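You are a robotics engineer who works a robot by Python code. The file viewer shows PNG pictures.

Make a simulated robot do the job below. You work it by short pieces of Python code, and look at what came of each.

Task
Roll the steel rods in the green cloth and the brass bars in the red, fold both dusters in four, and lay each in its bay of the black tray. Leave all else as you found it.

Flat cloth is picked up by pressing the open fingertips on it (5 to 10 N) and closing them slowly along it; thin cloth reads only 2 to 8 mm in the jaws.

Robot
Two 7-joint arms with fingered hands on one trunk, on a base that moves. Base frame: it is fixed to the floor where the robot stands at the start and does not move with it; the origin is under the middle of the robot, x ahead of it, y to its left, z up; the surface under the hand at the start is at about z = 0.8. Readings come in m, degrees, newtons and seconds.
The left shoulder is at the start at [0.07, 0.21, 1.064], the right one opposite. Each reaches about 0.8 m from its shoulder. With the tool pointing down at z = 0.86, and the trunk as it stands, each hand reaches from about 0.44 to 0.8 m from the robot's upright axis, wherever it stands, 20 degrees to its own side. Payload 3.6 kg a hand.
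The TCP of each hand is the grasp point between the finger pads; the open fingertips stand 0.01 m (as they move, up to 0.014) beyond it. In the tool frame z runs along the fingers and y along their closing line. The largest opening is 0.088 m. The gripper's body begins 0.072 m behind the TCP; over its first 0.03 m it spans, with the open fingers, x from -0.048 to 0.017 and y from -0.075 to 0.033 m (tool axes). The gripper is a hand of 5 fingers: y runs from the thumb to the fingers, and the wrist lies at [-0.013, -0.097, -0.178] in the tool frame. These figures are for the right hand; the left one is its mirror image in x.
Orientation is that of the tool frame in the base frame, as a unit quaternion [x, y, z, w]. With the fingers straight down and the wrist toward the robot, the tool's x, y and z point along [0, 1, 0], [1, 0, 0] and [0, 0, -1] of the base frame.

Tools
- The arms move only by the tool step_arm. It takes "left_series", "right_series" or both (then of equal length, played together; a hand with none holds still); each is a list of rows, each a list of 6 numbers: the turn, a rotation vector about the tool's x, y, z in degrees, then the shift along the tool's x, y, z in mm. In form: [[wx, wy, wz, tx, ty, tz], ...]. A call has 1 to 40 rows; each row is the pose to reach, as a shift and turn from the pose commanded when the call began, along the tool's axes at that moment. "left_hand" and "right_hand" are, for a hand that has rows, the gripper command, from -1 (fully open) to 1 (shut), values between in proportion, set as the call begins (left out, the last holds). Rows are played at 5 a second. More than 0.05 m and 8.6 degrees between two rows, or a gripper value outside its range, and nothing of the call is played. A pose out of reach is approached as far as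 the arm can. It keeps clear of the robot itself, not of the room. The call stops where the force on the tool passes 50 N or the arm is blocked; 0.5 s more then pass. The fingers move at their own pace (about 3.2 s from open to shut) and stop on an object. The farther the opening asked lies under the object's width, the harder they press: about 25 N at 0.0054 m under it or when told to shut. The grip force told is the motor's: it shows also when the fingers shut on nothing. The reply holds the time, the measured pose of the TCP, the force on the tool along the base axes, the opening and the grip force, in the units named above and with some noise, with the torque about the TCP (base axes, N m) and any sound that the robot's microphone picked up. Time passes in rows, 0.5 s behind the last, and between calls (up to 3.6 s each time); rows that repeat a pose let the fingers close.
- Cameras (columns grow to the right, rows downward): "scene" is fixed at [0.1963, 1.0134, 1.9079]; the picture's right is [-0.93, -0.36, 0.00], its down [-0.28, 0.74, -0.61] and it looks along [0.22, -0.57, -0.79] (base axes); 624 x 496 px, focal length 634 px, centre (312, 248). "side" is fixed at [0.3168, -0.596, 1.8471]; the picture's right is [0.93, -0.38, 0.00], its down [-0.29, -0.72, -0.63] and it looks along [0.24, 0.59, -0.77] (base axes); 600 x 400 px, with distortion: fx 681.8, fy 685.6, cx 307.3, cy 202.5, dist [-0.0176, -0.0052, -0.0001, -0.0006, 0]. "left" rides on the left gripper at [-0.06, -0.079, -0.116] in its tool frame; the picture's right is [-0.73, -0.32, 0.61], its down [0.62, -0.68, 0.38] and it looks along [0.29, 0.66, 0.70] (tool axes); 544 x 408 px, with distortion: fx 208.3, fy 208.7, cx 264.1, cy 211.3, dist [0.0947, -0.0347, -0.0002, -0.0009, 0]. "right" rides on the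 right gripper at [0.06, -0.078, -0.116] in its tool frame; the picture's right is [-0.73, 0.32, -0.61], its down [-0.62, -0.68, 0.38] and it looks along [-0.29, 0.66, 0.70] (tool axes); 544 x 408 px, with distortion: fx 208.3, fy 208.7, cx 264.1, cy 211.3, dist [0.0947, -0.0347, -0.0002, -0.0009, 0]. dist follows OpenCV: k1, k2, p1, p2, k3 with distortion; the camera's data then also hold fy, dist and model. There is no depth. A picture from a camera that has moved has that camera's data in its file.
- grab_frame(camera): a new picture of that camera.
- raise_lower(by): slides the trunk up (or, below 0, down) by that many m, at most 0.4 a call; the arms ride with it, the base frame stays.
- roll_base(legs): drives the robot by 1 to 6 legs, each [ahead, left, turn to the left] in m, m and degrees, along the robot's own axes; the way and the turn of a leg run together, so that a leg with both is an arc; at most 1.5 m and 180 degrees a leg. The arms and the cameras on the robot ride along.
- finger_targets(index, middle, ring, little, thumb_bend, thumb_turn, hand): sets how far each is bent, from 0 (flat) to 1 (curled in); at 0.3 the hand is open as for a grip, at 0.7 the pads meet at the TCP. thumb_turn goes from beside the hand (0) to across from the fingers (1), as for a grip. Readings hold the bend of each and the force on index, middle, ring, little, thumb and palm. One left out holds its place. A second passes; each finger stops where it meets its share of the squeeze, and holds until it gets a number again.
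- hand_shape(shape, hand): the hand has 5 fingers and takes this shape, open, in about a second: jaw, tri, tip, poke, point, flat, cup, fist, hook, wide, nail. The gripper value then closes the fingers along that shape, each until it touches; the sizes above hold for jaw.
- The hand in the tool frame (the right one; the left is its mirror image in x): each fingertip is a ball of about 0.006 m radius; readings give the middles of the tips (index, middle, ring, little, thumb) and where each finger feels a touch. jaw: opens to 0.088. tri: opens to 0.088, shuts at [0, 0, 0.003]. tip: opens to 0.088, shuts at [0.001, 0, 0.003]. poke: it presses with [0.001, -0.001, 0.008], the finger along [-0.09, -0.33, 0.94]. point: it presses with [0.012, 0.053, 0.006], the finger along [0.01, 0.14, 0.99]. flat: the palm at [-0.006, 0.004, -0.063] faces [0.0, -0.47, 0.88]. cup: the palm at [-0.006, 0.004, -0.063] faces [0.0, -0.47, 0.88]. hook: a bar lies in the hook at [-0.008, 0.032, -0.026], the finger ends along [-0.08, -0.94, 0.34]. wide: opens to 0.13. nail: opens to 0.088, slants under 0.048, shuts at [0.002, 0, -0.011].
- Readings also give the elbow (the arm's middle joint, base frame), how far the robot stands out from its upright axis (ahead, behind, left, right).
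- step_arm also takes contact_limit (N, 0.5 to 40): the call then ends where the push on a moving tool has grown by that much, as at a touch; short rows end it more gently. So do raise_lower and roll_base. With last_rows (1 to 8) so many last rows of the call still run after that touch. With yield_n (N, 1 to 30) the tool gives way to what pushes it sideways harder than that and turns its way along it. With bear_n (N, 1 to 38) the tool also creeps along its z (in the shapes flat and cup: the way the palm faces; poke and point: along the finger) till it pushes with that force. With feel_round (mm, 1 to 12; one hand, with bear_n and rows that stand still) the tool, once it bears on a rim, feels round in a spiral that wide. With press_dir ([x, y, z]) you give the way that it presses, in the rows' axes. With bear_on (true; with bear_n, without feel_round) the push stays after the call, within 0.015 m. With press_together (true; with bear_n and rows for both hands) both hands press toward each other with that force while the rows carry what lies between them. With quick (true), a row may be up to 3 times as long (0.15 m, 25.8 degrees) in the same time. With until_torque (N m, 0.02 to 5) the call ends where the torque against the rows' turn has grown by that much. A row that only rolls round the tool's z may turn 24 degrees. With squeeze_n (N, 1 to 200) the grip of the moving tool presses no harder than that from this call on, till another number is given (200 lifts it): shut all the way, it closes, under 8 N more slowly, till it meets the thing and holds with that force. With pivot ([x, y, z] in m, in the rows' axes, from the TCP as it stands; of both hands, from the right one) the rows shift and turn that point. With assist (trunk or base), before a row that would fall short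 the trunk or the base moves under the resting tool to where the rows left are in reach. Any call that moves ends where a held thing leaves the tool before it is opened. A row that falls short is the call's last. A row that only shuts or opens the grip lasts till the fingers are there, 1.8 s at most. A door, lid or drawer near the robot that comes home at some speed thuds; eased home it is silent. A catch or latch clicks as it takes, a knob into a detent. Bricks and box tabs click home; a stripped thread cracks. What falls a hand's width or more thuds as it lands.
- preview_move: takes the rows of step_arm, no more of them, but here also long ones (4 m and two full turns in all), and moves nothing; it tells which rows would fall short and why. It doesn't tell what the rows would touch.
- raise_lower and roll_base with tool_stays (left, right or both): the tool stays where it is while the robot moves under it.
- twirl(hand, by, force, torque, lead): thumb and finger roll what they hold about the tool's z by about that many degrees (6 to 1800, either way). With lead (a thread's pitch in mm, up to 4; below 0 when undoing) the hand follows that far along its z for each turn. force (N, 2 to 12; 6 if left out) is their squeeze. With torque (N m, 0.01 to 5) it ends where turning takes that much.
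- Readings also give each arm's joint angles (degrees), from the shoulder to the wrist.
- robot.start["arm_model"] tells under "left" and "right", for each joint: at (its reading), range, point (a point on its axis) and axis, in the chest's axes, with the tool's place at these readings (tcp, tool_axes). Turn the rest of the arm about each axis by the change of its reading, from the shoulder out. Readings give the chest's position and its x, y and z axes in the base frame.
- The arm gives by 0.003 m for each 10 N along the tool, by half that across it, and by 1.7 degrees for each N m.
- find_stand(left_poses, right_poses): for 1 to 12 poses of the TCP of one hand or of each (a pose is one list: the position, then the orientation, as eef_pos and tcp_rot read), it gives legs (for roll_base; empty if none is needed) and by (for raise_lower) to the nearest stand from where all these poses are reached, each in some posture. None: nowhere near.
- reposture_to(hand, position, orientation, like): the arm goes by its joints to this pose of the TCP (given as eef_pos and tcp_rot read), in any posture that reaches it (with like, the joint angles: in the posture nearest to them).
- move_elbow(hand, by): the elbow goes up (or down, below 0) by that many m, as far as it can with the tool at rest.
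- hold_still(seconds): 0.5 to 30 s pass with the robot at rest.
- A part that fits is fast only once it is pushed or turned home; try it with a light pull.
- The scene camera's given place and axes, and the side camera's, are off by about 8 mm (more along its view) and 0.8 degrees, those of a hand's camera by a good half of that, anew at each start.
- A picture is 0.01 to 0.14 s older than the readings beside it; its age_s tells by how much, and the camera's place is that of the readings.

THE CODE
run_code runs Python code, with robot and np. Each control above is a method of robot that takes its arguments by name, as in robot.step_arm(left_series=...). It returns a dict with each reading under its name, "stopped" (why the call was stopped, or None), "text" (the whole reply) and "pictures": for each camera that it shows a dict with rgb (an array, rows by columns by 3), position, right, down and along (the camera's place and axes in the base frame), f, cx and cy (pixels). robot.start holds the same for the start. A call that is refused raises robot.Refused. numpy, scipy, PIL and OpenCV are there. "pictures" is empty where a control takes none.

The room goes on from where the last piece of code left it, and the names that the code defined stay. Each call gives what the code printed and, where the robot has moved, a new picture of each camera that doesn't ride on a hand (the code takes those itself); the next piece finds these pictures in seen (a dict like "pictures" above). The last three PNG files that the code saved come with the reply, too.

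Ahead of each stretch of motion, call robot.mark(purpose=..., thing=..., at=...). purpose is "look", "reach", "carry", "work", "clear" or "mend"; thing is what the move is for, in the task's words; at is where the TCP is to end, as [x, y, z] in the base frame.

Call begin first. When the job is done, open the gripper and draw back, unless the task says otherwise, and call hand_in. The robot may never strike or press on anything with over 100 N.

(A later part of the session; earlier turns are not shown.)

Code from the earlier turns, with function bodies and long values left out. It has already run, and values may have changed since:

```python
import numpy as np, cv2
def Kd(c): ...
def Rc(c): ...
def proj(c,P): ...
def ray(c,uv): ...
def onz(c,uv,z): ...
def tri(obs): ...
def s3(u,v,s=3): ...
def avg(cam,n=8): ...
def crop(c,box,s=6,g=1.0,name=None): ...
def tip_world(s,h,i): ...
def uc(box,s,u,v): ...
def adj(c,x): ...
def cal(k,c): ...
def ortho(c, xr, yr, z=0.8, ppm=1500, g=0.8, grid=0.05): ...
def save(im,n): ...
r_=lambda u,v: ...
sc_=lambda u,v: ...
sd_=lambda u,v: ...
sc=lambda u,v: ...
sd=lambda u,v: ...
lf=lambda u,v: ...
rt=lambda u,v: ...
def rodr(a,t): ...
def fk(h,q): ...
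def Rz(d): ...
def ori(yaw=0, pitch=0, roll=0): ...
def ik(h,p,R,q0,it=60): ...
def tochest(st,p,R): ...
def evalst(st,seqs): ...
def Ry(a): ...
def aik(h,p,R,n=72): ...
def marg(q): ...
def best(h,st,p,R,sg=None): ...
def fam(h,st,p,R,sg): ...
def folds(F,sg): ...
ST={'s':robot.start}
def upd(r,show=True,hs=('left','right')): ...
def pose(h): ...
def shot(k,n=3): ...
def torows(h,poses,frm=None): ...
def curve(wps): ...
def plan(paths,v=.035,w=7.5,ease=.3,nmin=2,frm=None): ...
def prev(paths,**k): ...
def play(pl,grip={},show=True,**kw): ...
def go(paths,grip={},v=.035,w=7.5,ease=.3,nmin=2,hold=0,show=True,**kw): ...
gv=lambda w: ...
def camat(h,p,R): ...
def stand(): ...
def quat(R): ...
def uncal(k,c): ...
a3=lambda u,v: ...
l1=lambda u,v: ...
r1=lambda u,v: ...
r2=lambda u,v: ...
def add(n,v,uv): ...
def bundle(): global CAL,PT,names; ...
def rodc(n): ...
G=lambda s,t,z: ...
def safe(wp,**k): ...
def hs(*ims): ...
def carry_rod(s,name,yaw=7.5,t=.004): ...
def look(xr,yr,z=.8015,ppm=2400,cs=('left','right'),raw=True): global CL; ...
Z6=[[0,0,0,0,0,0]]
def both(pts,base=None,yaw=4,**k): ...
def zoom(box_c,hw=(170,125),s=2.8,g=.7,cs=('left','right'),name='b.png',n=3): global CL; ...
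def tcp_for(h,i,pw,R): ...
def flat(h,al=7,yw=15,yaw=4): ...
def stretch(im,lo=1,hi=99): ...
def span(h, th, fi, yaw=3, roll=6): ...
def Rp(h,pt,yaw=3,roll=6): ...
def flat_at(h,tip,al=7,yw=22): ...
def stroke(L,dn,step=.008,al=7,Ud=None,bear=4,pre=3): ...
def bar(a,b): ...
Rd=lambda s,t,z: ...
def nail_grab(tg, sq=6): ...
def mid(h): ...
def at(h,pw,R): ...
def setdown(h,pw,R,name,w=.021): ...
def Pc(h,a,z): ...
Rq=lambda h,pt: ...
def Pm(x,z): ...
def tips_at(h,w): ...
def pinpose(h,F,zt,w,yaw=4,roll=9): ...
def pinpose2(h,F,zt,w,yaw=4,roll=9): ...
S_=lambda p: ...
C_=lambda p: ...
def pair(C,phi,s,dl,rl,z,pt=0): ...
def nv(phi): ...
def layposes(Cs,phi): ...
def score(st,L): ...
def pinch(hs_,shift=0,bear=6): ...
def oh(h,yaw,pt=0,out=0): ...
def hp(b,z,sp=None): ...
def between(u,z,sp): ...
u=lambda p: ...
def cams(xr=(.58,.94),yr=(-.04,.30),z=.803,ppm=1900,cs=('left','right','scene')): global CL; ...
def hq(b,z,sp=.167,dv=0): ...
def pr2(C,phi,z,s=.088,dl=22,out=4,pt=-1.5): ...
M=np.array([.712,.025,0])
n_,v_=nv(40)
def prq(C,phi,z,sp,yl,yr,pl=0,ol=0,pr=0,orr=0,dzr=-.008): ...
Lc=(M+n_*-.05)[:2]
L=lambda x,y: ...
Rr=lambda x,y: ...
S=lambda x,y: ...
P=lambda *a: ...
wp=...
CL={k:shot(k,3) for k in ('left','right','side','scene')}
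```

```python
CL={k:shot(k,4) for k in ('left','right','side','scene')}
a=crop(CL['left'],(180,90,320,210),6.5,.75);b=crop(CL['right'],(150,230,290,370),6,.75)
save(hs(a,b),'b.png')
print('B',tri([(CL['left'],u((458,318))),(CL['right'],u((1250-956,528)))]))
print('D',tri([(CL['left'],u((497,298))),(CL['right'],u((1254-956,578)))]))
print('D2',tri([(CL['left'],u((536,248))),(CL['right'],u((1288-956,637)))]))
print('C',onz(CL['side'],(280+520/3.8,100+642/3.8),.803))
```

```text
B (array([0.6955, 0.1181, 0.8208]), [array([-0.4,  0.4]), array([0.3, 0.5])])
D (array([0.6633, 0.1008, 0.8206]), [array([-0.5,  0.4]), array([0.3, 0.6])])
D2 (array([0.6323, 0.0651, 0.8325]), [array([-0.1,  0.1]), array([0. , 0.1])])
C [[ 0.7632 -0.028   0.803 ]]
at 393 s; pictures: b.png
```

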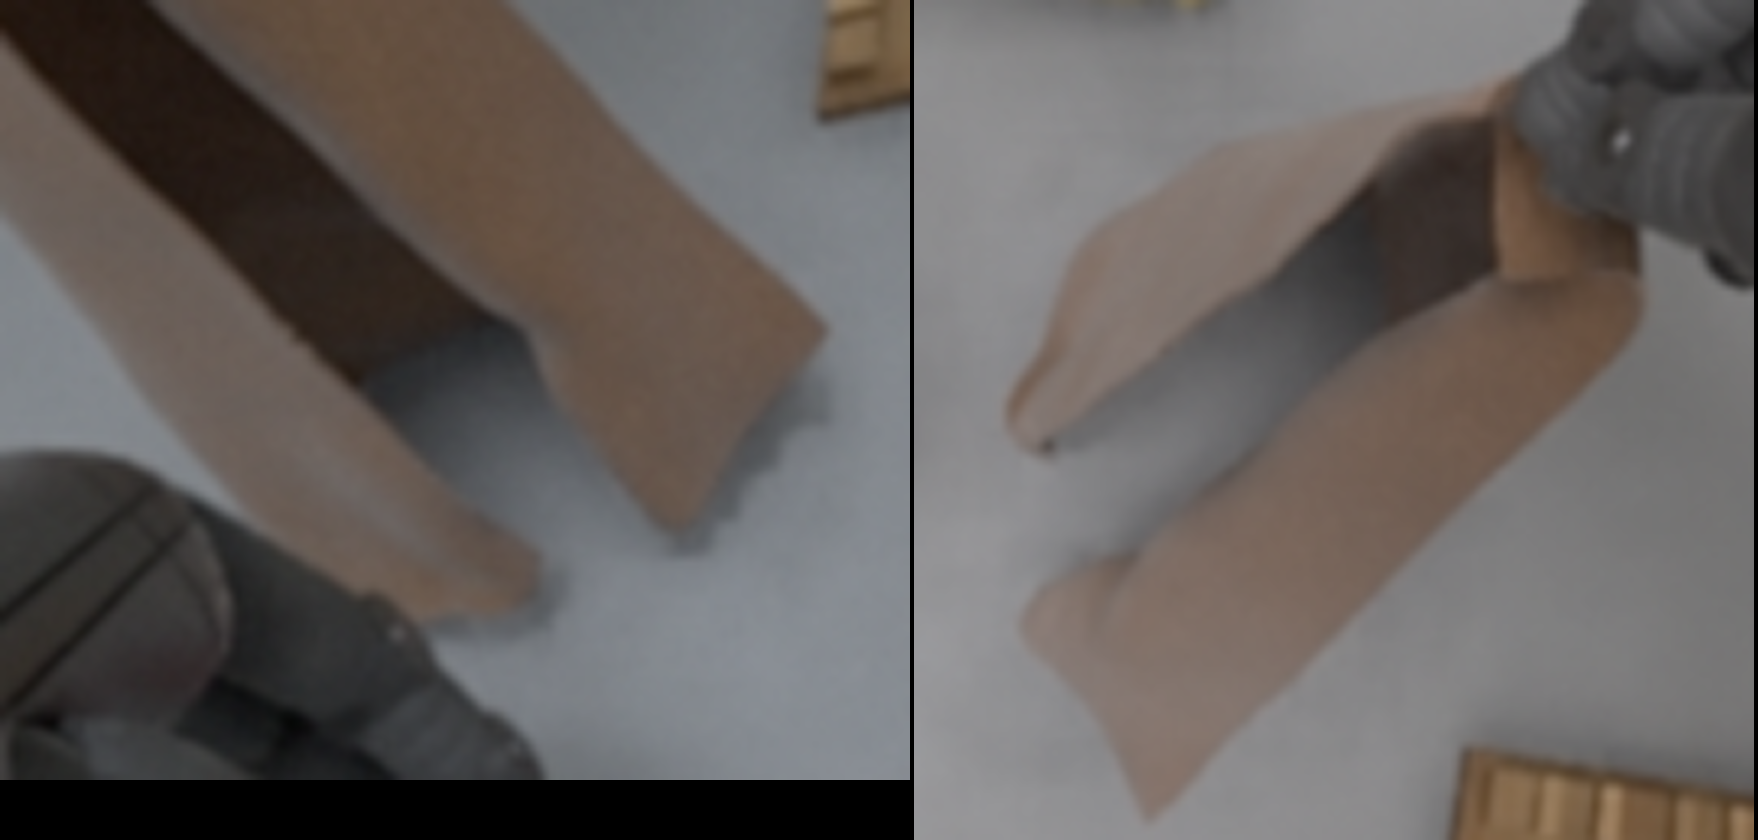

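```python
L=lambda x,y:(CL['left'],(180+x/6.5,90+y/6.5));Rr=lambda x,y:(CL['right'],(150+(x-914)/6,230+y/6))
def match(lp,curve_):
    c=np.array(curve_,float);t=np.linspace(0,len(c)-1,200);cs=np.c_[np.interp(t,range(len(c)),c[:,0]),np.interp(t,range(len(c)),c[:,1])]
    best=min((np.abs(np.array(tri([L(*lp),Rr(*q)])[1])).sum(),tuple(q)) for q in cs)
    return tri([L(*lp),Rr(*best[1])])[0],np.round(best[1]),round(best[0],2)
hem=[(1055,440),(1130,382),(1215,308),(1275,272),(1370,178),(1420,130)]
for lp in [(540,560),(455,492),(360,385),(290,325),(185,215),(70,100)]: print('hem',lp,match(lp,hem))
bot=[(1050,455),(1022,442),(1005,405),(1045,345),(1080,240),(1215,145),(1400,110)]
for lp in [(512,605),(420,620),(270,535),(160,410)]: print('bot',lp,match(lp,bot))
for yaw in(-100,-115,-125):
  for ro in(45,55):
    f=fam('left',stand(),P(.712,.113,.842),ori(yaw,0,ro),-1);print(yaw,ro,f[0],np.round(f[1]),f[2].round(2))
```

```text
hem (540, 560) (array([0.6947, 0.1096, 0.8211]), array([1055.,  440.]), np.float64(2.0))
hem (455, 492) (array([0.7007, 0.1087, 0.8505]), array([1106.,  401.]), np.float64(0.0))
hem (360, 385) (array([0.6825, 0.1266, 0.9098]), array([1063.,  434.]), np.float64(0.0))
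hem (290, 325) (array([0.6951, 0.118 , 0.9159]), array([1145.,  369.]), np.float64(0.0))
hem (185, 215) (array([0.6888, 0.125 , 0.9478]), array([1150.,  365.]), np.float64(0.0))
hem (70, 100) (array([0.6873, 0.1281, 0.971 ]), array([1173.,  344.]), np.float64(0.0))
bot (512, 605) (array([0.6968, 0.122 , 0.8244]), array([1012.,  420.]), np.float64(0.0))
bot (420, 620) (array([0.726 , 0.1211, 0.8164]), array([1059.,  302.]), np.float64(0.0))
bot (270, 535) (array([0.7372, 0.1238, 0.8614]), array([1118.,  213.]), np.float64(0.0))
bot (160, 410) (array([0.7567, 0.1053, 0.8821]), array([1249.,  138.]), np.float64(0.0))
-100 45 32 [ 19.  26. -50. 111.  20. -48. -44.] [ 0.18  0.33 -0.26]
-100 55 32 [  2.  13. -33. 112.  16. -43. -71.] [ 0.1   0.26 -0.3 ]
-115 45 36 [ 27.  32. -54. 108.  45. -41. -65.] [ 0.2   0.35 -0.24]
-115 55 35 [  8.  21. -34. 109.  43. -43. -90.] [ 0.13  0.3  -0.29]
-125 45 40 [ 35.  36. -61. 104.  65. -37. -81.] [ 0.23  0.37 -0.21]
-125 55 39 [ 19.  31. -45. 105.  62. -37. -98.] [ 0.18  0.35 -0.25]
at 393 s; pictures: none, as the robot has not moved
```

```python
wp={'right':[(P(.707,.085,1.03),oh('right',-11,0,4)),(P(.709,.04,.99),oh('right',-4,0,5)),(P(.712,-.008,.945),oh('right',5,0,6))],
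    'left':[(P(.635,.21,.91),oh('left',-50,8,8)),(P(.662,.175,.89),oh('left',-48,4,4)),(P(.69,.135,.865),oh('left',-45,0,0))]}
if safe(wp,v=.015,w=6):
    robot.mark(purpose="mend", thing="brown duster: lay the lost corner flat", at=[.712,-.008,.945])
    r=go(wp,v=.015,w=6,hold=1)
    cams((.60,.82),(-.02,.20),ppm=2800,cs=('left','right','side'))
```

```text
t 396.7 stopped: None
  right [ 0.7119 -0.0081  0.9446] ypr [ 4.8 -0.1  6.2] F [-0.4, 1.0, 0.0] w 0.0 g 10.9 [0.0, 0.0, 0.0, 0.1, 0.0, 0.0] q [105.7, 43.5, -125.3, 117.5, 49.1, -42.2, 80.3]
  left [0.6905 0.1338 0.8659] ypr [-45.2  -0.1  -0. ] F [-0.4, 0.0, 0.4] w 0.03 g 0.1 [0.0, 0.0, 0.1, 0.1, 0.1, 0.0] q [86.1, 31.5, -117.2, 116.4, 32.2, -51.2, 79.2]
at 397 s; pictures: scene, side, a.png, b.png
```

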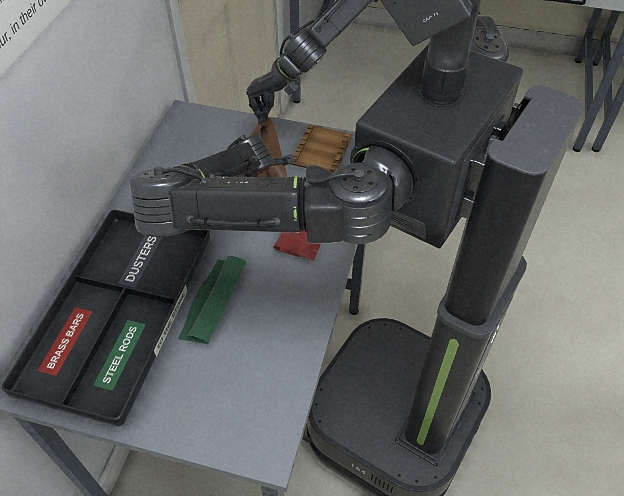

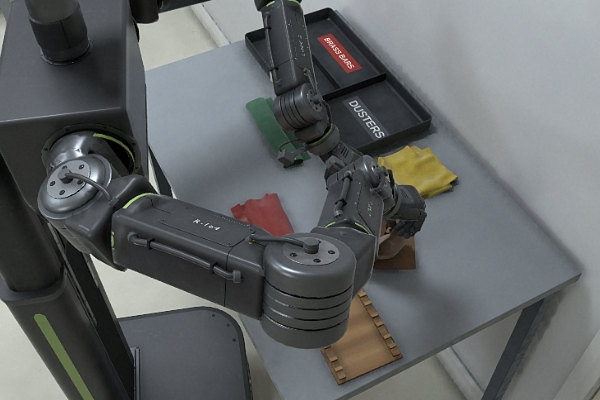

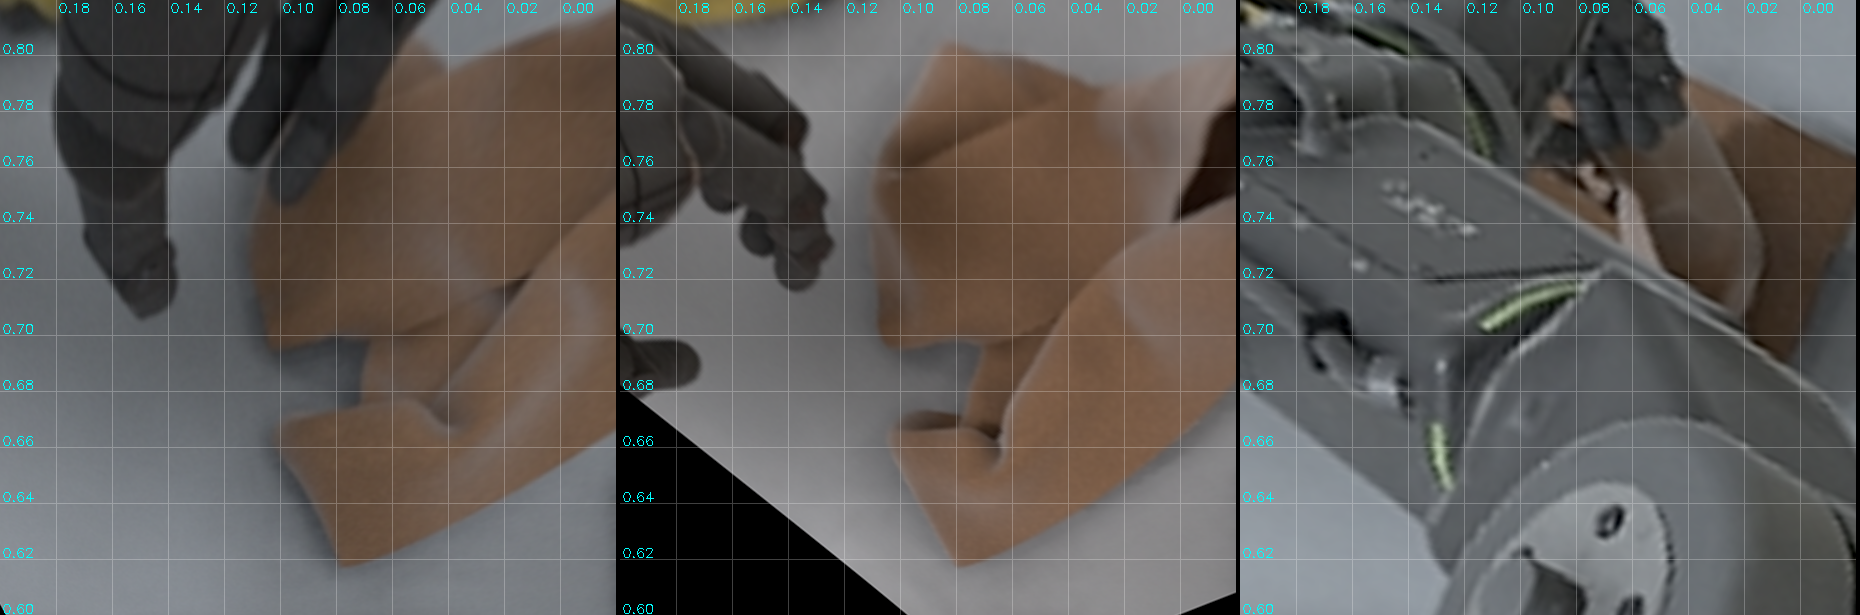

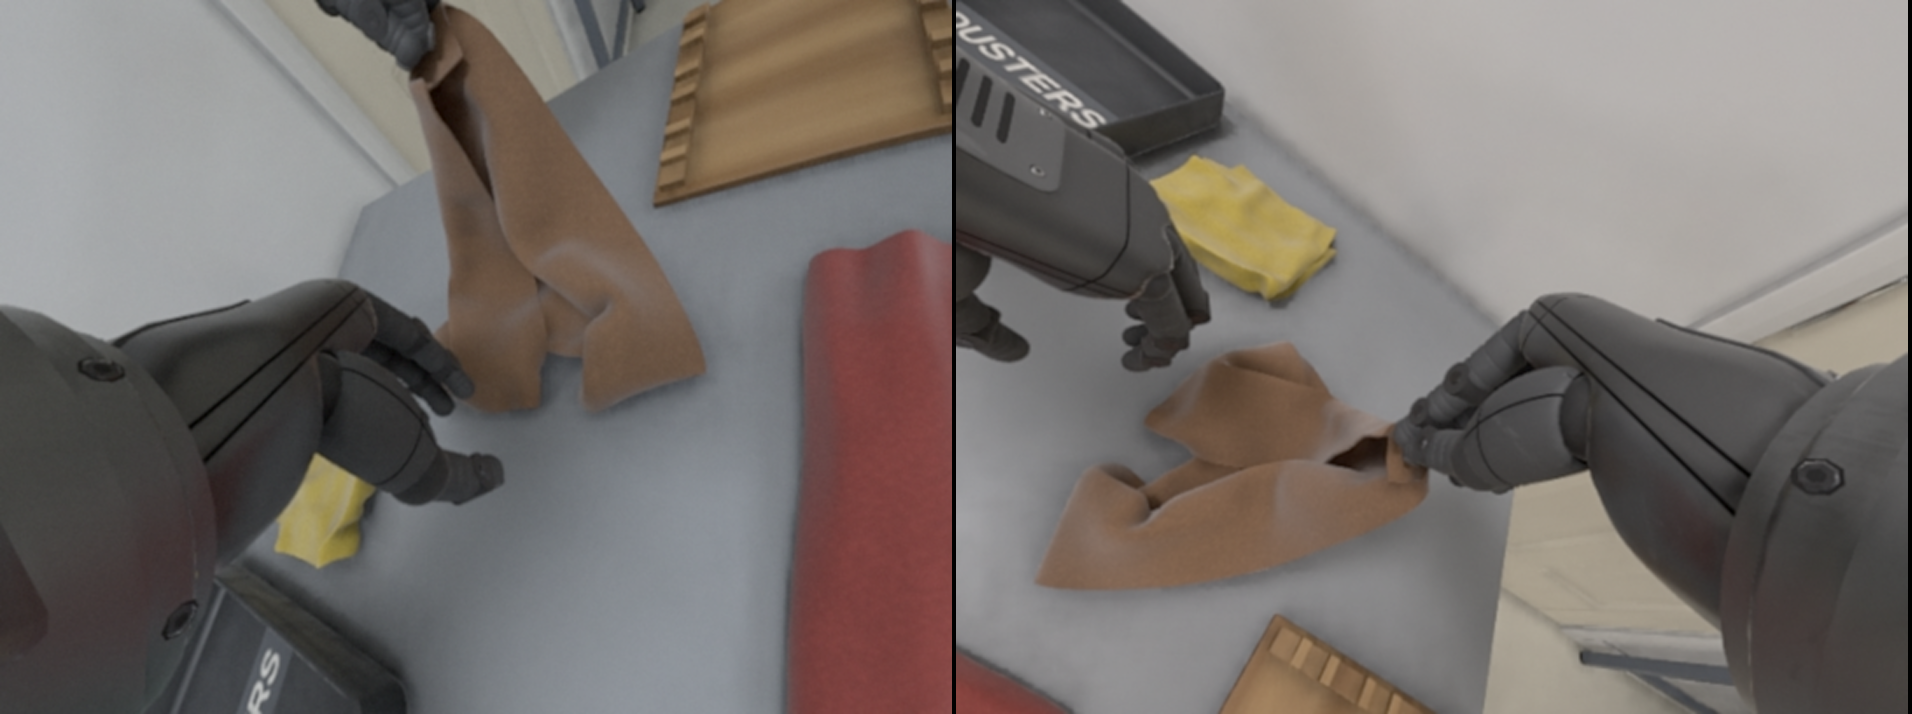

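```python
T=np.array(ST['s']['left_fingertips']);print(T)
for pt in(-3,-1.5,0,1.5,3):
  for o in (0,4):
    R=oh('left',-14,pt,o);print(pt,o,((R@T.T).T[:,2]*1000).round(1))
R=oh('left',-14,0,0);print((R@T.T).T.round(4))
f=fam('left',stand(),P(.722,.094,.811),R,-1);print(f)
```

```text
[[-0.0044  0.021   0.0029]
 [ 0.0087  0.0206  0.0032]
 [ 0.0234  0.0204 -0.0002]
 [ 0.0348  0.0231 -0.0101]
 [-0.0002 -0.0219  0.0032]]
-3 0 [-1.8 -2.1  1.3 11.3 -4.3]
-3 4 [-1.5 -2.7 -0.4  8.8 -4.3]
-1.5 0 [-2.3 -2.7  0.7 10.7 -3.8]
-1.5 4 [-2.  -3.3 -0.9  8.2 -3.7]
0 0 [-2.9 -3.2  0.2 10.1 -3.2]
0 4 [-2.6 -3.8 -1.4  7.6 -3.2]
1.5 0 [-3.4 -3.7 -0.3  9.5 -2.6]
1.5 4 [-3.1 -4.3 -2.   7.  -2.6]
3 0 [-4.  -4.3 -0.9  8.9 -2. ]
3 4 [-3.7 -4.9 -2.5  6.4 -2. ]
[[ 0.0193 -0.0093 -0.0029]
 [ 0.0221  0.0035 -0.0032]
 [ 0.0255  0.0178  0.0002]
 [ 0.0308  0.0282  0.0101]
 [-0.0213  0.0051 -0.0032]]
(19, array([  87.,    9., -127.,   96.,   38.,  -61.,  114.]), array([ 0.3727,  0.2351, -0.036 ]))
at 397 s; pictures: none, as the robot has not moved
```

```python
R=oh('left',-14,0,0)
wp={'left':[(P(.714,.104,.838),oh('left',-22,0,0)),(P(.7238,.0934,.8128),R)]}
if safe(wp,v=.014,w=6):
    robot.mark(purpose="reach", thing="brown duster: second corner", at=[.724,.093,.811])
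    r=go(wp,v=.014,w=6,contact_limit=9)
    r=upd(robot.step_arm(left_series=Z6*4,bear_n=7),hs=('left',))
    print([tip_world(r,'left',i).round(4) for i in (0,1,2,4)],r['left_ft_torque'],r['left_mean force'])
    zoom(pose('left')[0],hw=(110,90),s=4.0)
```

```text
t 401.1 stopped: None
  left [0.7243 0.0945 0.8123] ypr [-13.9   0.1   0.1] F [-0.7, -0.3, 0.8] w 0.03 g 0.1 [0.0, 0.0, 0.1, 0.1, 0.0, 0.1] q [75.1, 16.4, -112.0, 97.8, 31.0, -70.2, 102.2]
t 402.2 stopped: None
  left [0.7242 0.0943 0.8103] ypr [-13.9   0.3   0.1] F [-0.3, -0.1, 6.4] w 0.0302 g 0.0 [0.0, 0.0, 0.1, 0.1, 0.1, 0.0] q [74.7, 16.3, -111.9, 97.3, 31.0, -69.8, 102.0]
[array([0.7435, 0.085 , 0.8073]), array([0.7463, 0.0978, 0.807 ]), array([0.7496, 0.1121, 0.8104]), array([0.7035, 0.1001, 0.8075])] [0.1, 0.17, 0.02] [-0.32, -0.16, 3.56]
left box 155 154 s 4.0
right box 28 136 s 4.0
at 402 s; pictures: scene, side, b.png
```

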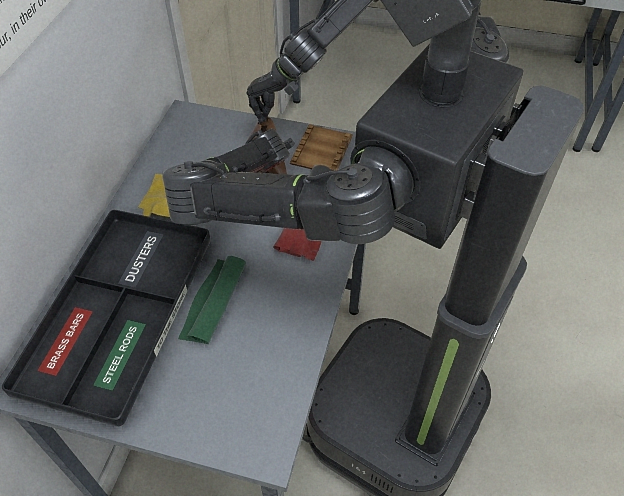

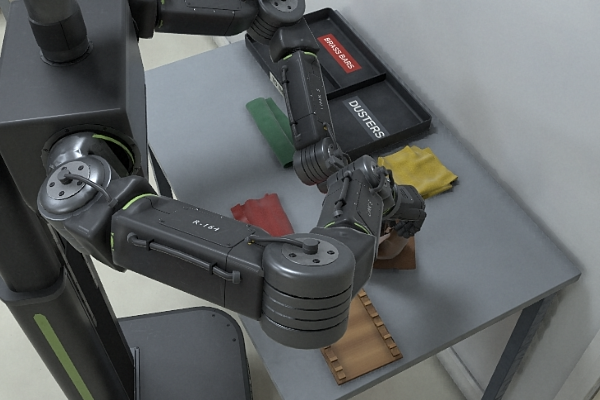

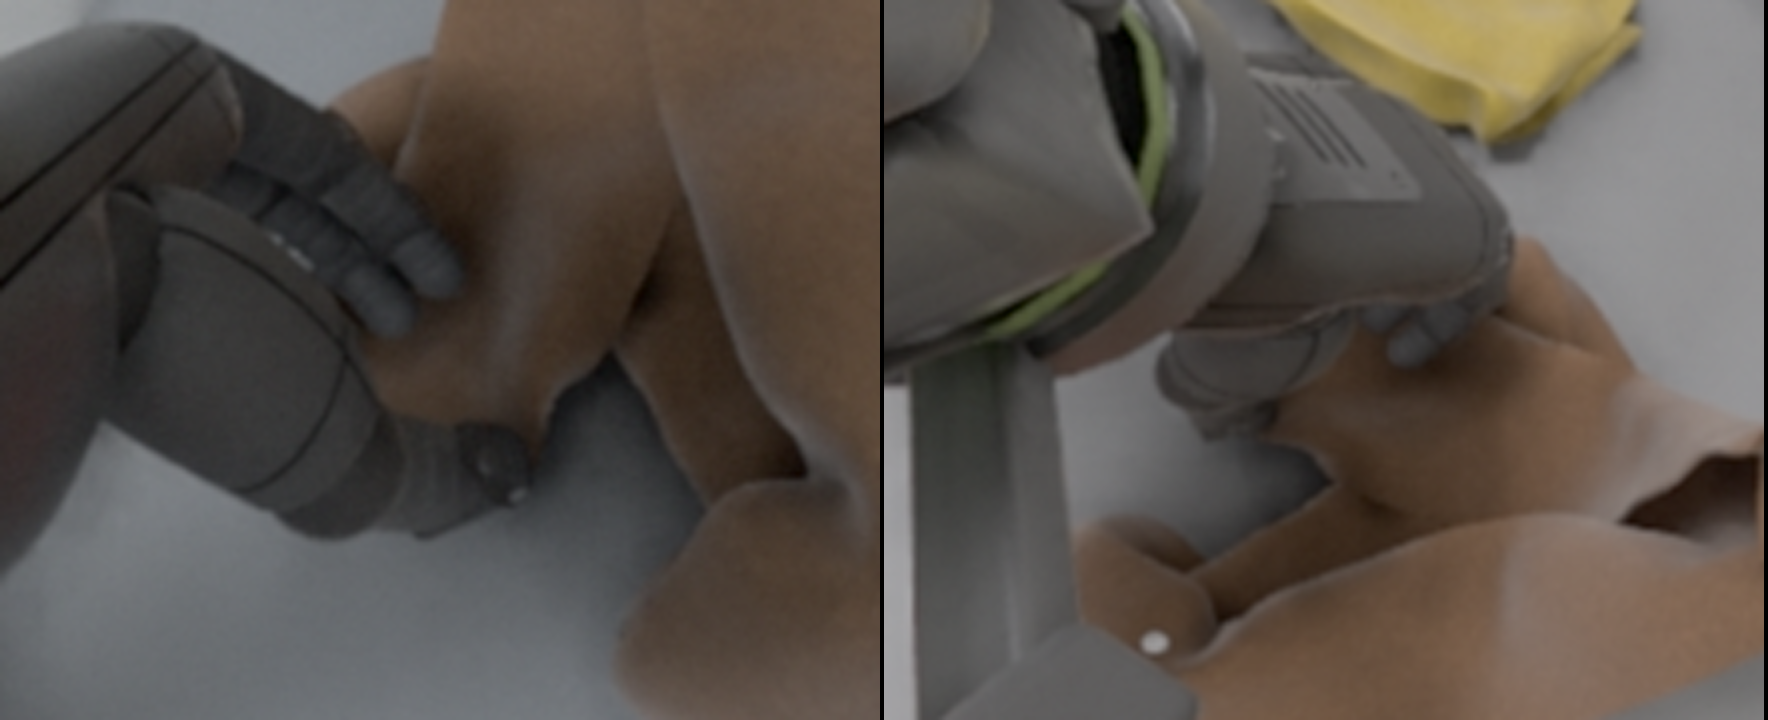

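```python
robot.mark(purpose="work", thing="brown duster: pinch second corner", at=[.724,.094,.811])
r=upd(robot.step_arm(left_series=[[.3,0,0,0,0,0]]*10,left_hand=1,bear_n=7,squeeze_n=7),hs=('left',))
print(r['left_fingertips'],r['left_bend'],r['left_ft_torque'])
zoom(pose('left')[0],hw=(90,75),s=5.0)
```

```text
t 404.7 stopped: None
  left [0.7238 0.0938 0.8108] ypr [-13.9   0.1   0.1] F [-0.2, -0.5, 6.1] w 0.0 g 7.4 [0.0, 0.1, 0.0, 0.0, 0.0, 0.0] q [74.7, 16.2, -111.9, 97.4, 30.8, -70.1, 102.1]
[[-0.0052, 0.0031, 0.0027], [0.0089, -0.0009, 0.0046], [0.0229, -0.0005, 0.0008], [0.0355, 0.0009, -0.0108], [0.0, -0.0082, 0.0028]] [0.7, 0.71, 0.72, 0.72, 0.7, 1.0] [0.04, 0.09, 0.0]
left box 175 169 s 5.0
right box 48 151 s 5.0
at 405 s; pictures: scene, side, b.png
```

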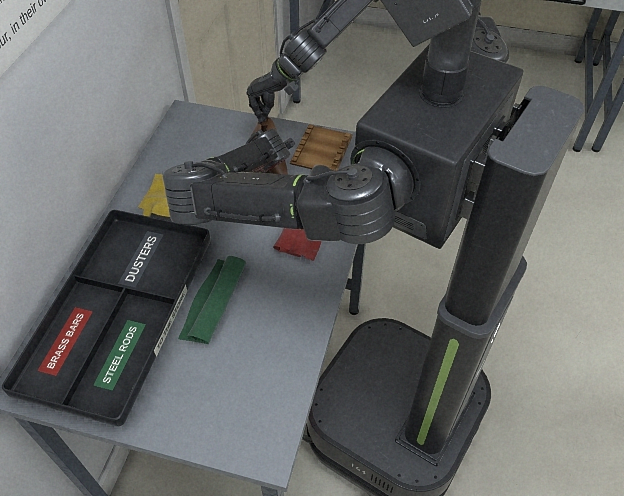

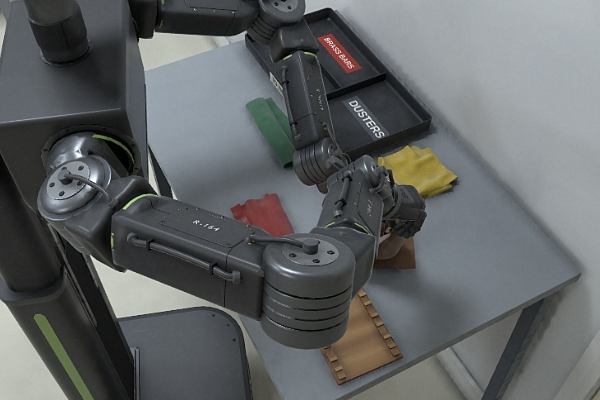

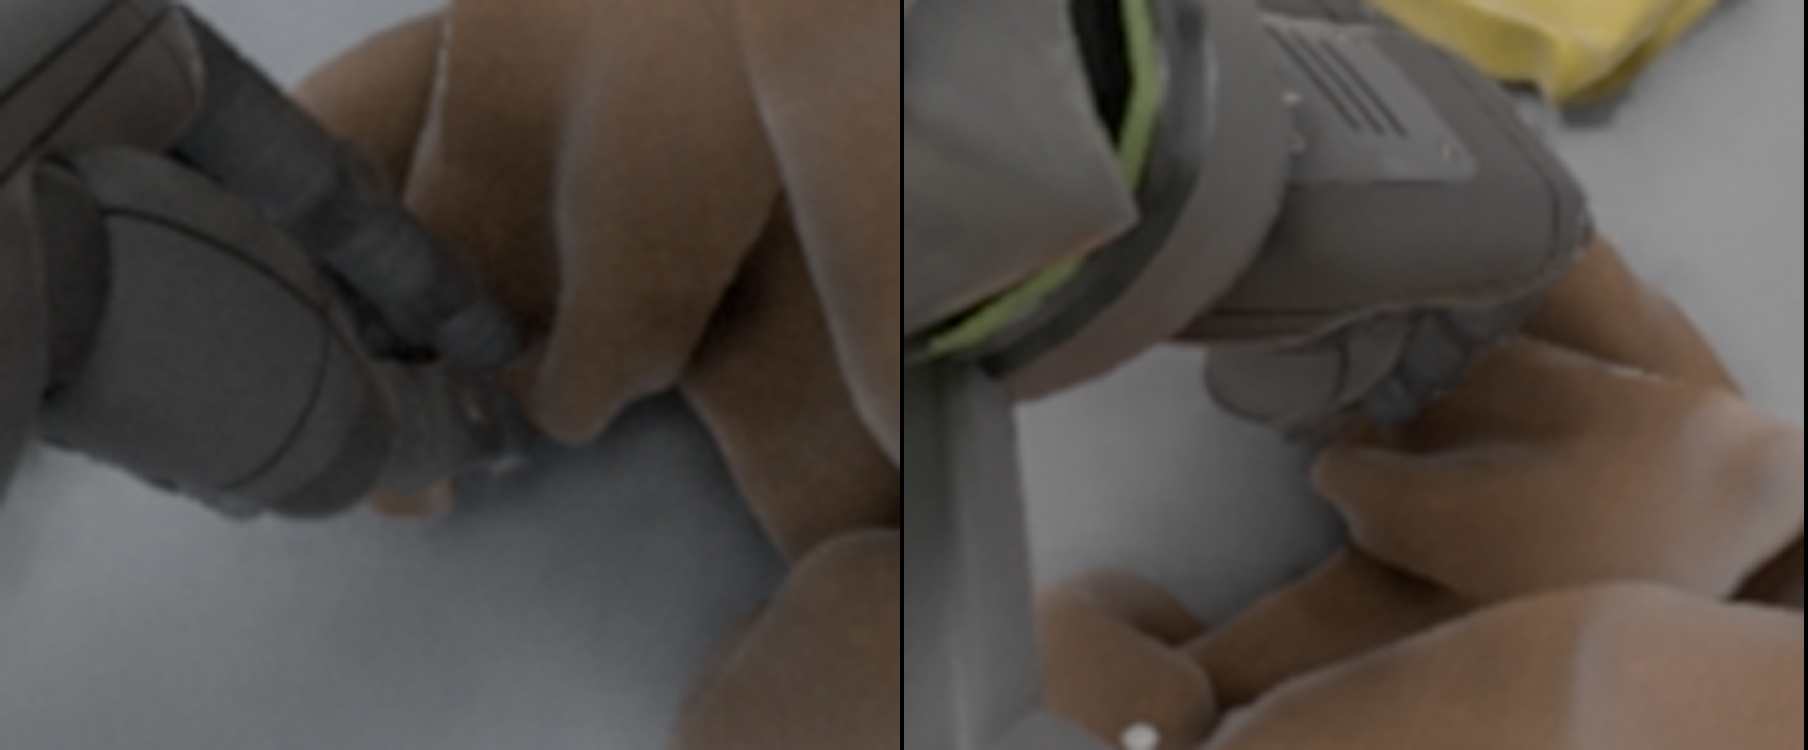

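```python
wp={'left':[(P(.722,.097,.835),oh('left',-15,1,1)),(P(.712,.108,.885),oh('left',-19,4,4))],
    'right':[(P(.713,-.012,.948),oh('right',8,0,6)),(P(.717,-.025,.958),oh('right',16,0,6))]}
if safe(wp,v=.014,w=6):
    robot.mark(purpose="work", thing="brown duster: lift by two corners for the first fold", at=[.62,.057,1.075])
    r=go(wp,grip={'left':1},v=.014,w=6,squeeze_n=10)
    print(r['left_fingertips'],r['left_bend'])
    zoom(pose('left')[0],hw=(140,115),s=3.2)
```

```text
t 406.8 stopped: None
  left [0.7124 0.1086 0.8827] ypr [-19.1   4.2  -4.1] F [-0.4, -0.3, 0.0] w 0.0 g 10.3 [0.0, 0.0, 0.1, 0.1, 0.1, 0.0] q [82.0, 25.1, -106.7, 109.6, 41.3, -68.4, 94.2]
  right [ 0.7173 -0.0252  0.958 ] ypr [15.9  0.2  6. ] F [-1.4, 0.3, 0.1] w 0.0 g 10.0 [0.0, 0.0, 0.0, 0.0, 0.1, 0.1] q [106.2, 47.7, -123.3, 113.4, 64.8, -34.9, 53.3]
[[-0.0052, 0.0017, 0.003], [0.0107, -0.0005, 0.0044], [0.0229, -0.0005, 0.0008], [0.0355, 0.0009, -0.0108], [0.0012, -0.007, 0.003]] [0.7, 0.71, 0.72, 0.72, 0.7, 1.0]
left box 125 129 s 3.2
right box 0 59 s 3.2
at 407 s; pictures: scene, side, b.png
```

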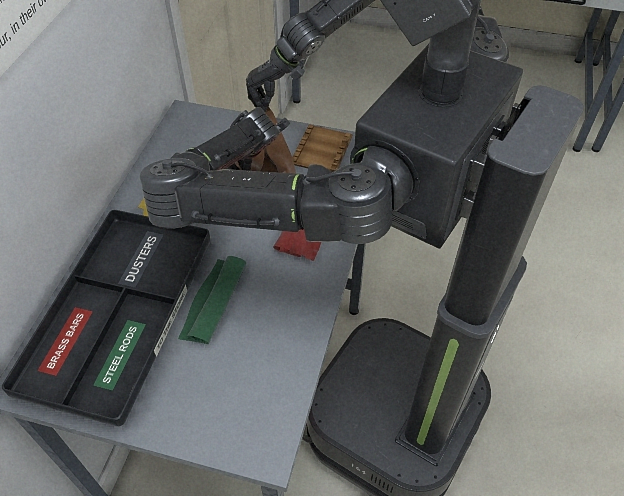

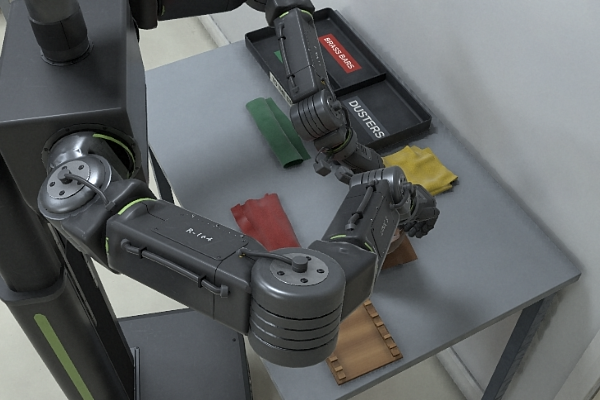

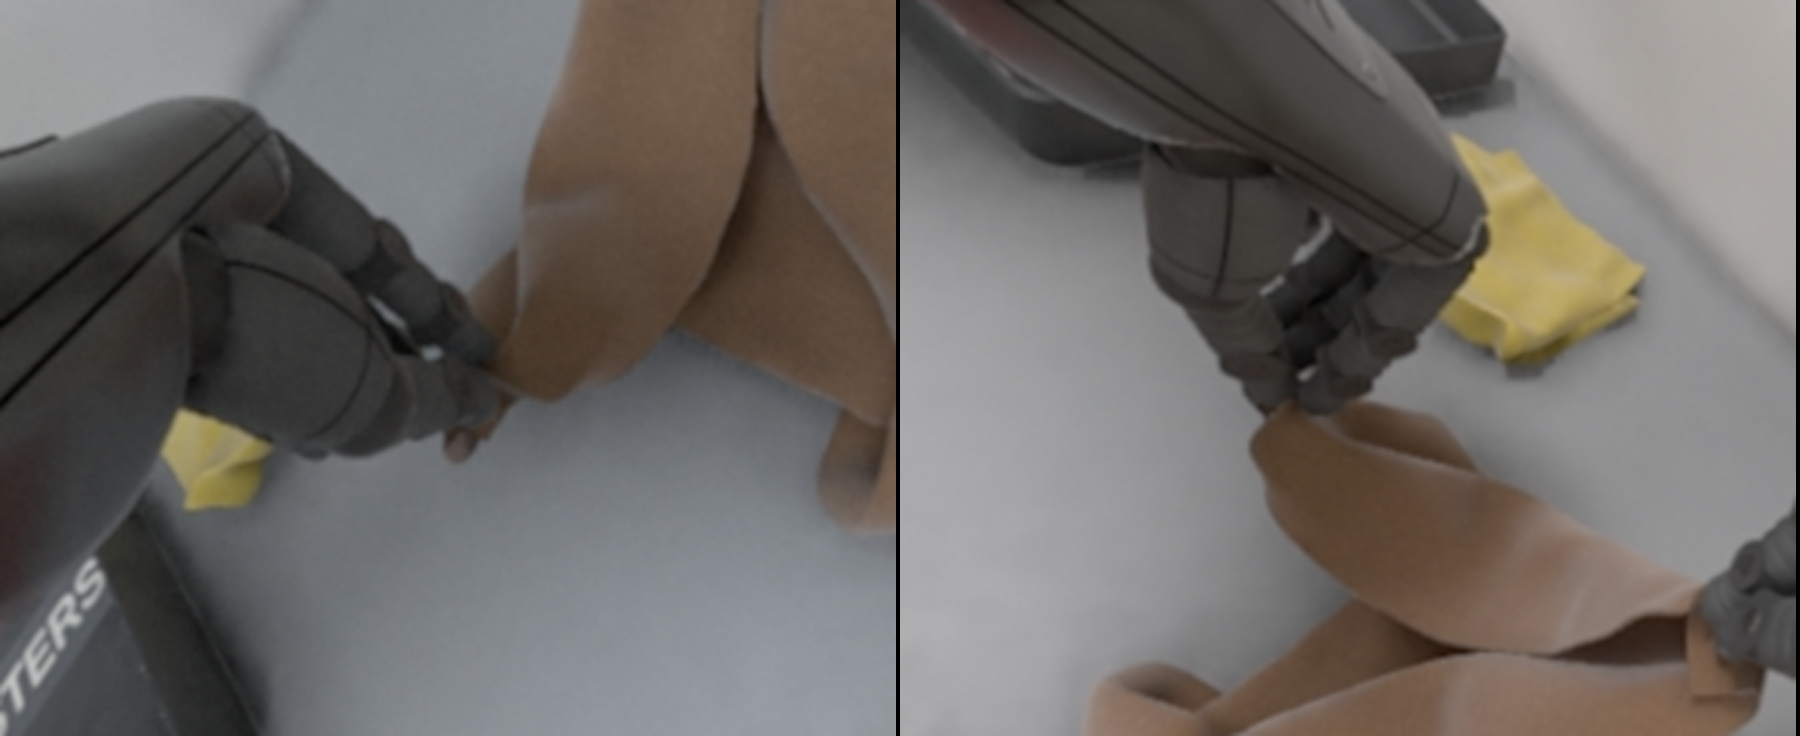

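```python
W=[prq((.70,.03),10,.975,.17,-22,28,8,8,0,7,dzr=.015),
   prq((.684,.008),28,1.05,.18,-26,43,13,13,0,8,dzr=-.005),
   prq(Lc,40,1.09,.185,-28,55,15,15,0,8,dzr=-.014)]
wp={h:[w[h] for w in W] for h in('left','right')}
if safe(wp,v=.022,w=6):
    r=go(wp,v=.022,w=6,hold=2)
    CL={k:shot(k,3) for k in ('left','right','side','scene')}
    save(hs(*[crop(CL[k],(0,0,544,408),1.75,.75) for k in('left','right')]),'b.png')
    save(hs(crop(CL['side'],(280,120,500,340),3.8,.75),crop(CL['scene'],(150,40,370,260),3.8,.75)),'a.png')
    print(r['left_mean force'],r['right_mean force'])
```

```text
t 410.6 stopped: None
  left [0.6141 0.0632 1.0898] ypr [-31.8  14.6 -15.2] F [-0.3, 0.1, -0.6] w 0.0 g 10.0 [0.0, 0.0, 0.0, 0.0, 0.0, 0.0] q [107.8, 23.0, -93.2, 117.7, 86.0, -68.3, 86.0]
  right [ 0.7331 -0.0776  1.0759] ypr [55.3 -0.2  7.9] F [-0.7, 0.9, 0.1] w 0.0 g 10.6 [0.0, 0.0, 0.0, 0.0, 0.1, 0.1] q [104.5, 49.8, -102.5, 87.5, 126.9, -61.9, -36.2]
[-0.48, 0.01, -0.5] [-0.68, 0.93, 0.01]
at 411 s; pictures: scene, side, b.png, a.png
```

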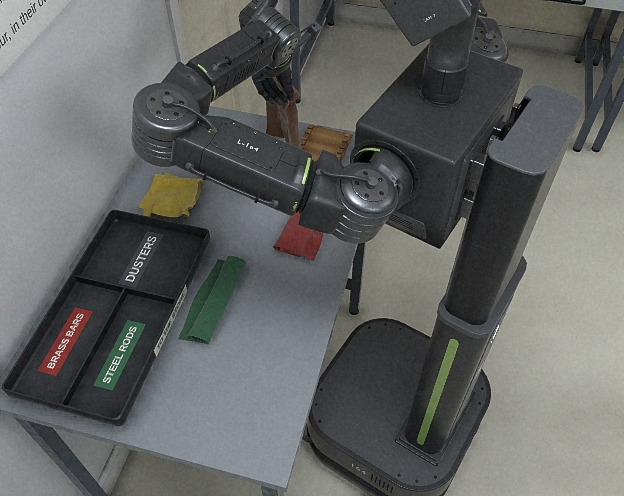

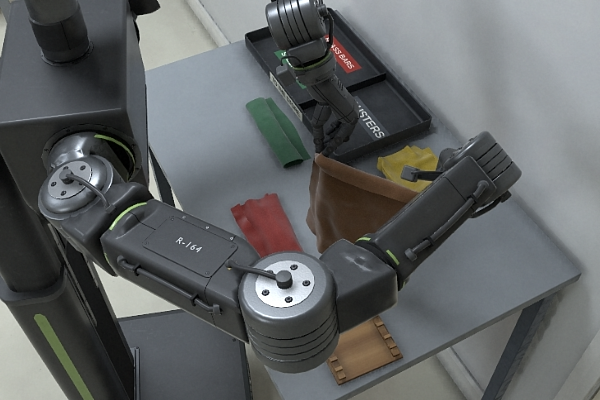

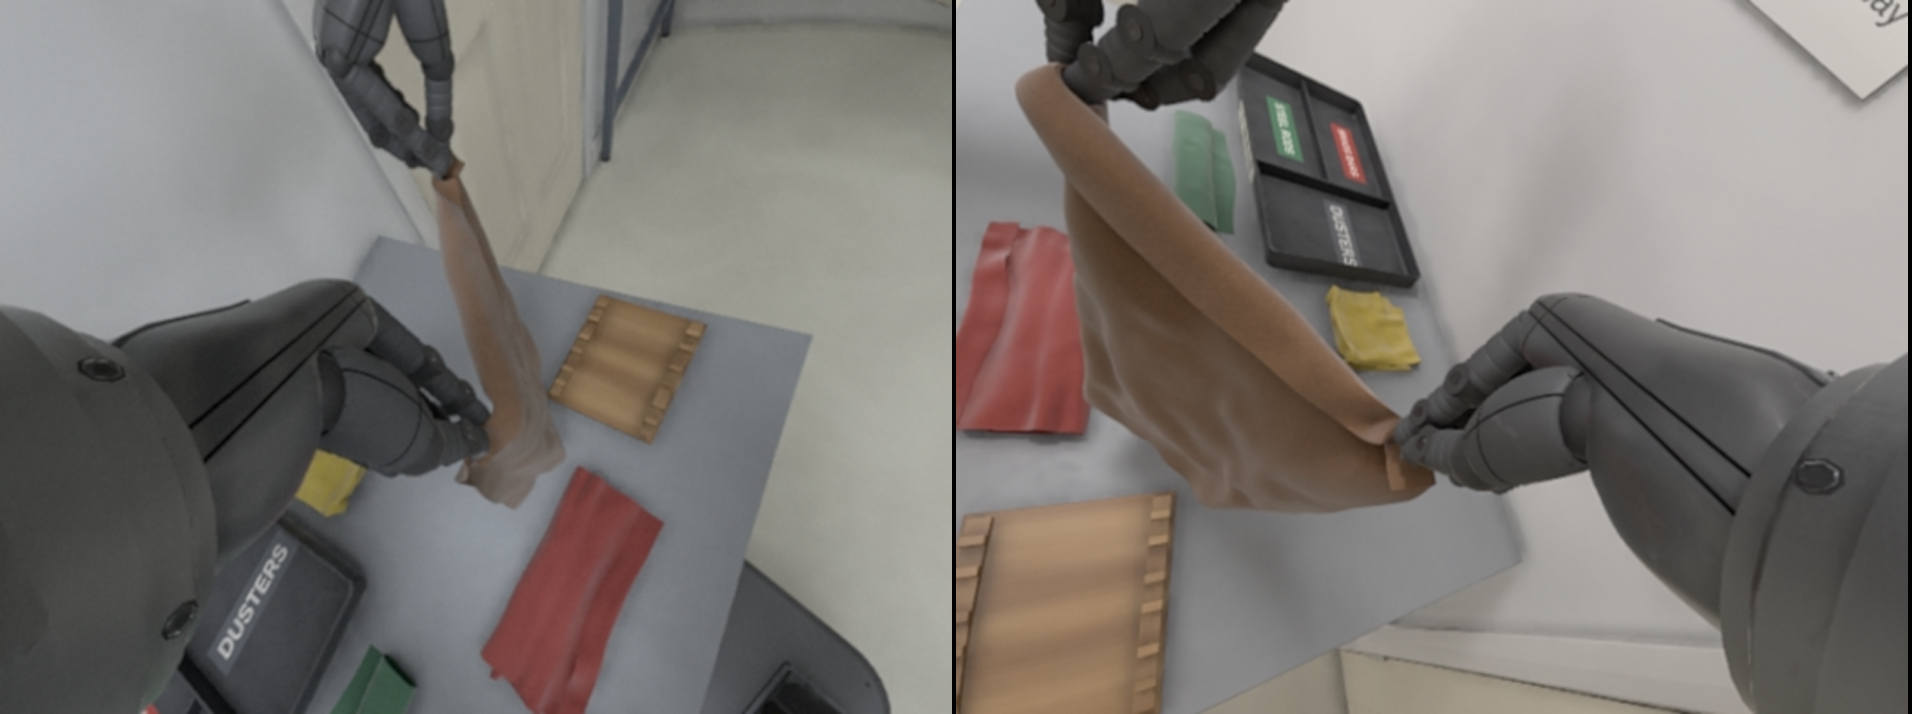

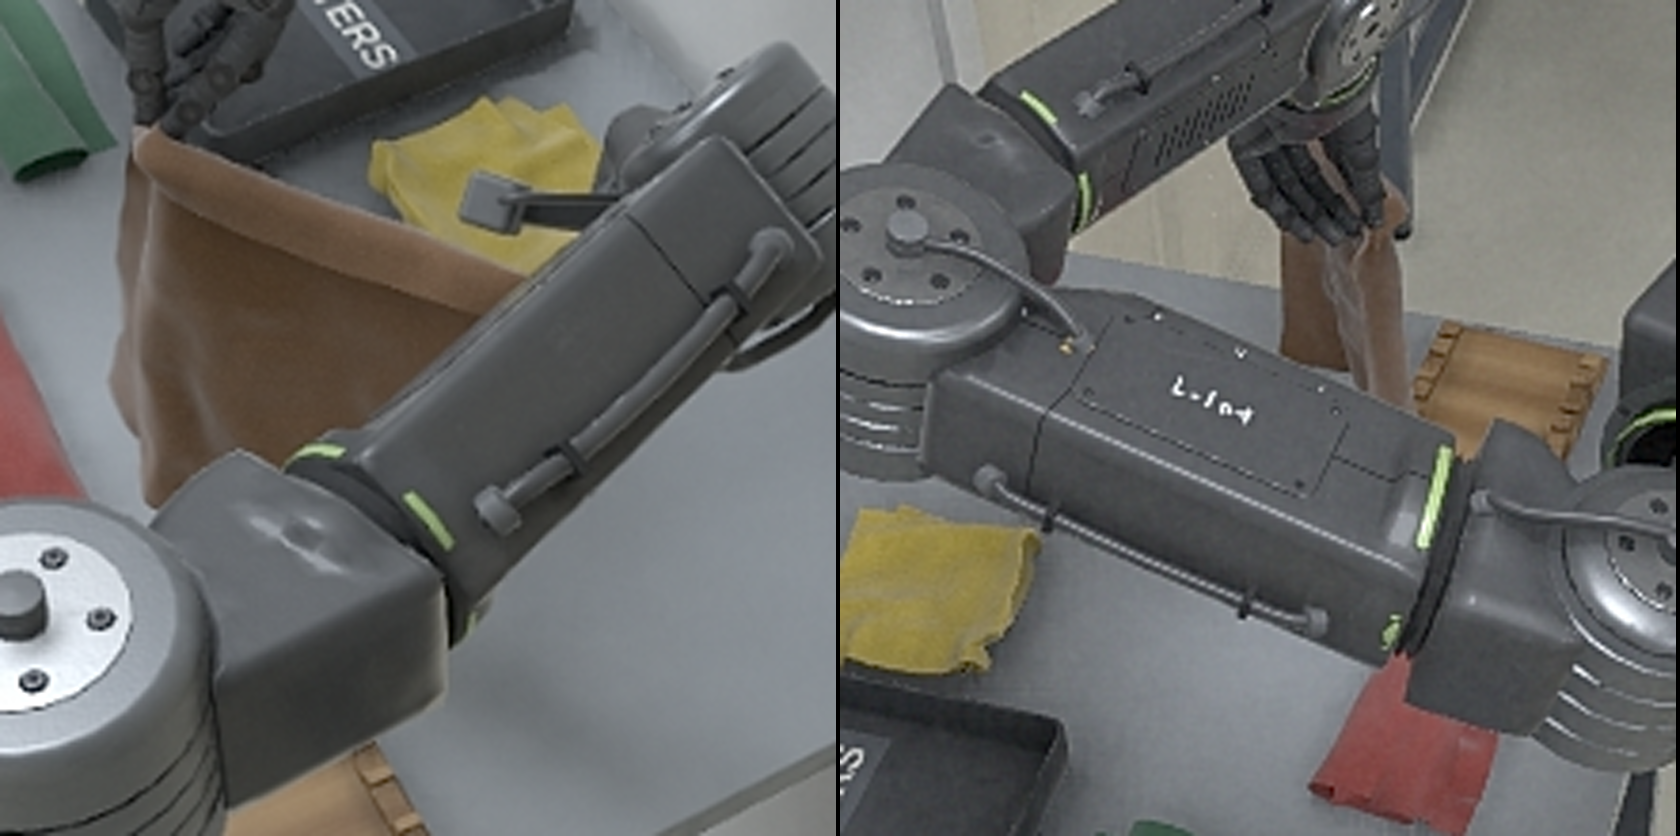

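```python
w=prq((M+n_*-.045)[:2],40,1.072,.204,-33,55,14,14,0,8,dzr=-.014)
wp={h:[w[h]] for h in w}
if safe(wp,v=.006,w=4):
    robot.mark(purpose="work", thing="brown duster: first fold", at=[.72,.14,.93])
    r=go(wp,v=.006,w=4,hold=2)
    CL={k:shot(k,3) for k in ('left','right','side','scene')}
    save(hs(*[crop(CL[k],(0,0,544,408),1.75,.75) for k in('left','right')]),'b.png')
    save(hs(crop(CL['side'],(280,120,500,340),3.8,.75),crop(CL['scene'],(150,40,370,260),3.8,.75)),'a.png')
    print(r['left_mean force'],r['right_mean force'],r['left_fingertips'])
```

```text
t 414.3 stopped: None
  left [0.613  0.0742 1.0722] ypr [-36.5  13.5 -14.6] F [2.8, -3.7, -1.2] w 0.0 g 10.3 [0.0, 0.0, 0.0, 0.1, 0.1, 0.0] q [105.6, 25.4, -94.6, 120.3, 83.2, -66.1, 81.7]
  right [ 0.7425 -0.082   1.0578] ypr [54.9 -0.2  8.2] F [-3.5, 4.0, 1.1] w 0.0 g 10.5 [0.0, 0.1, 0.1, 0.0, 0.1, 0.1] q [102.9, 48.6, -104.1, 84.8, 127.8, -60.2, -38.8]
[2.79, -3.28, -1.12] [-3.32, 3.65, 0.96] [[-0.0051, 0.0025, 0.0037], [0.0107, -0.0005, 0.0044], [0.0229, -0.0005, 0.0008], [0.0355, 0.0009, -0.0108], [-0.0001, -0.0059, 0.0015]]
at 415 s; pictures: scene, side, b.png, a.png
```

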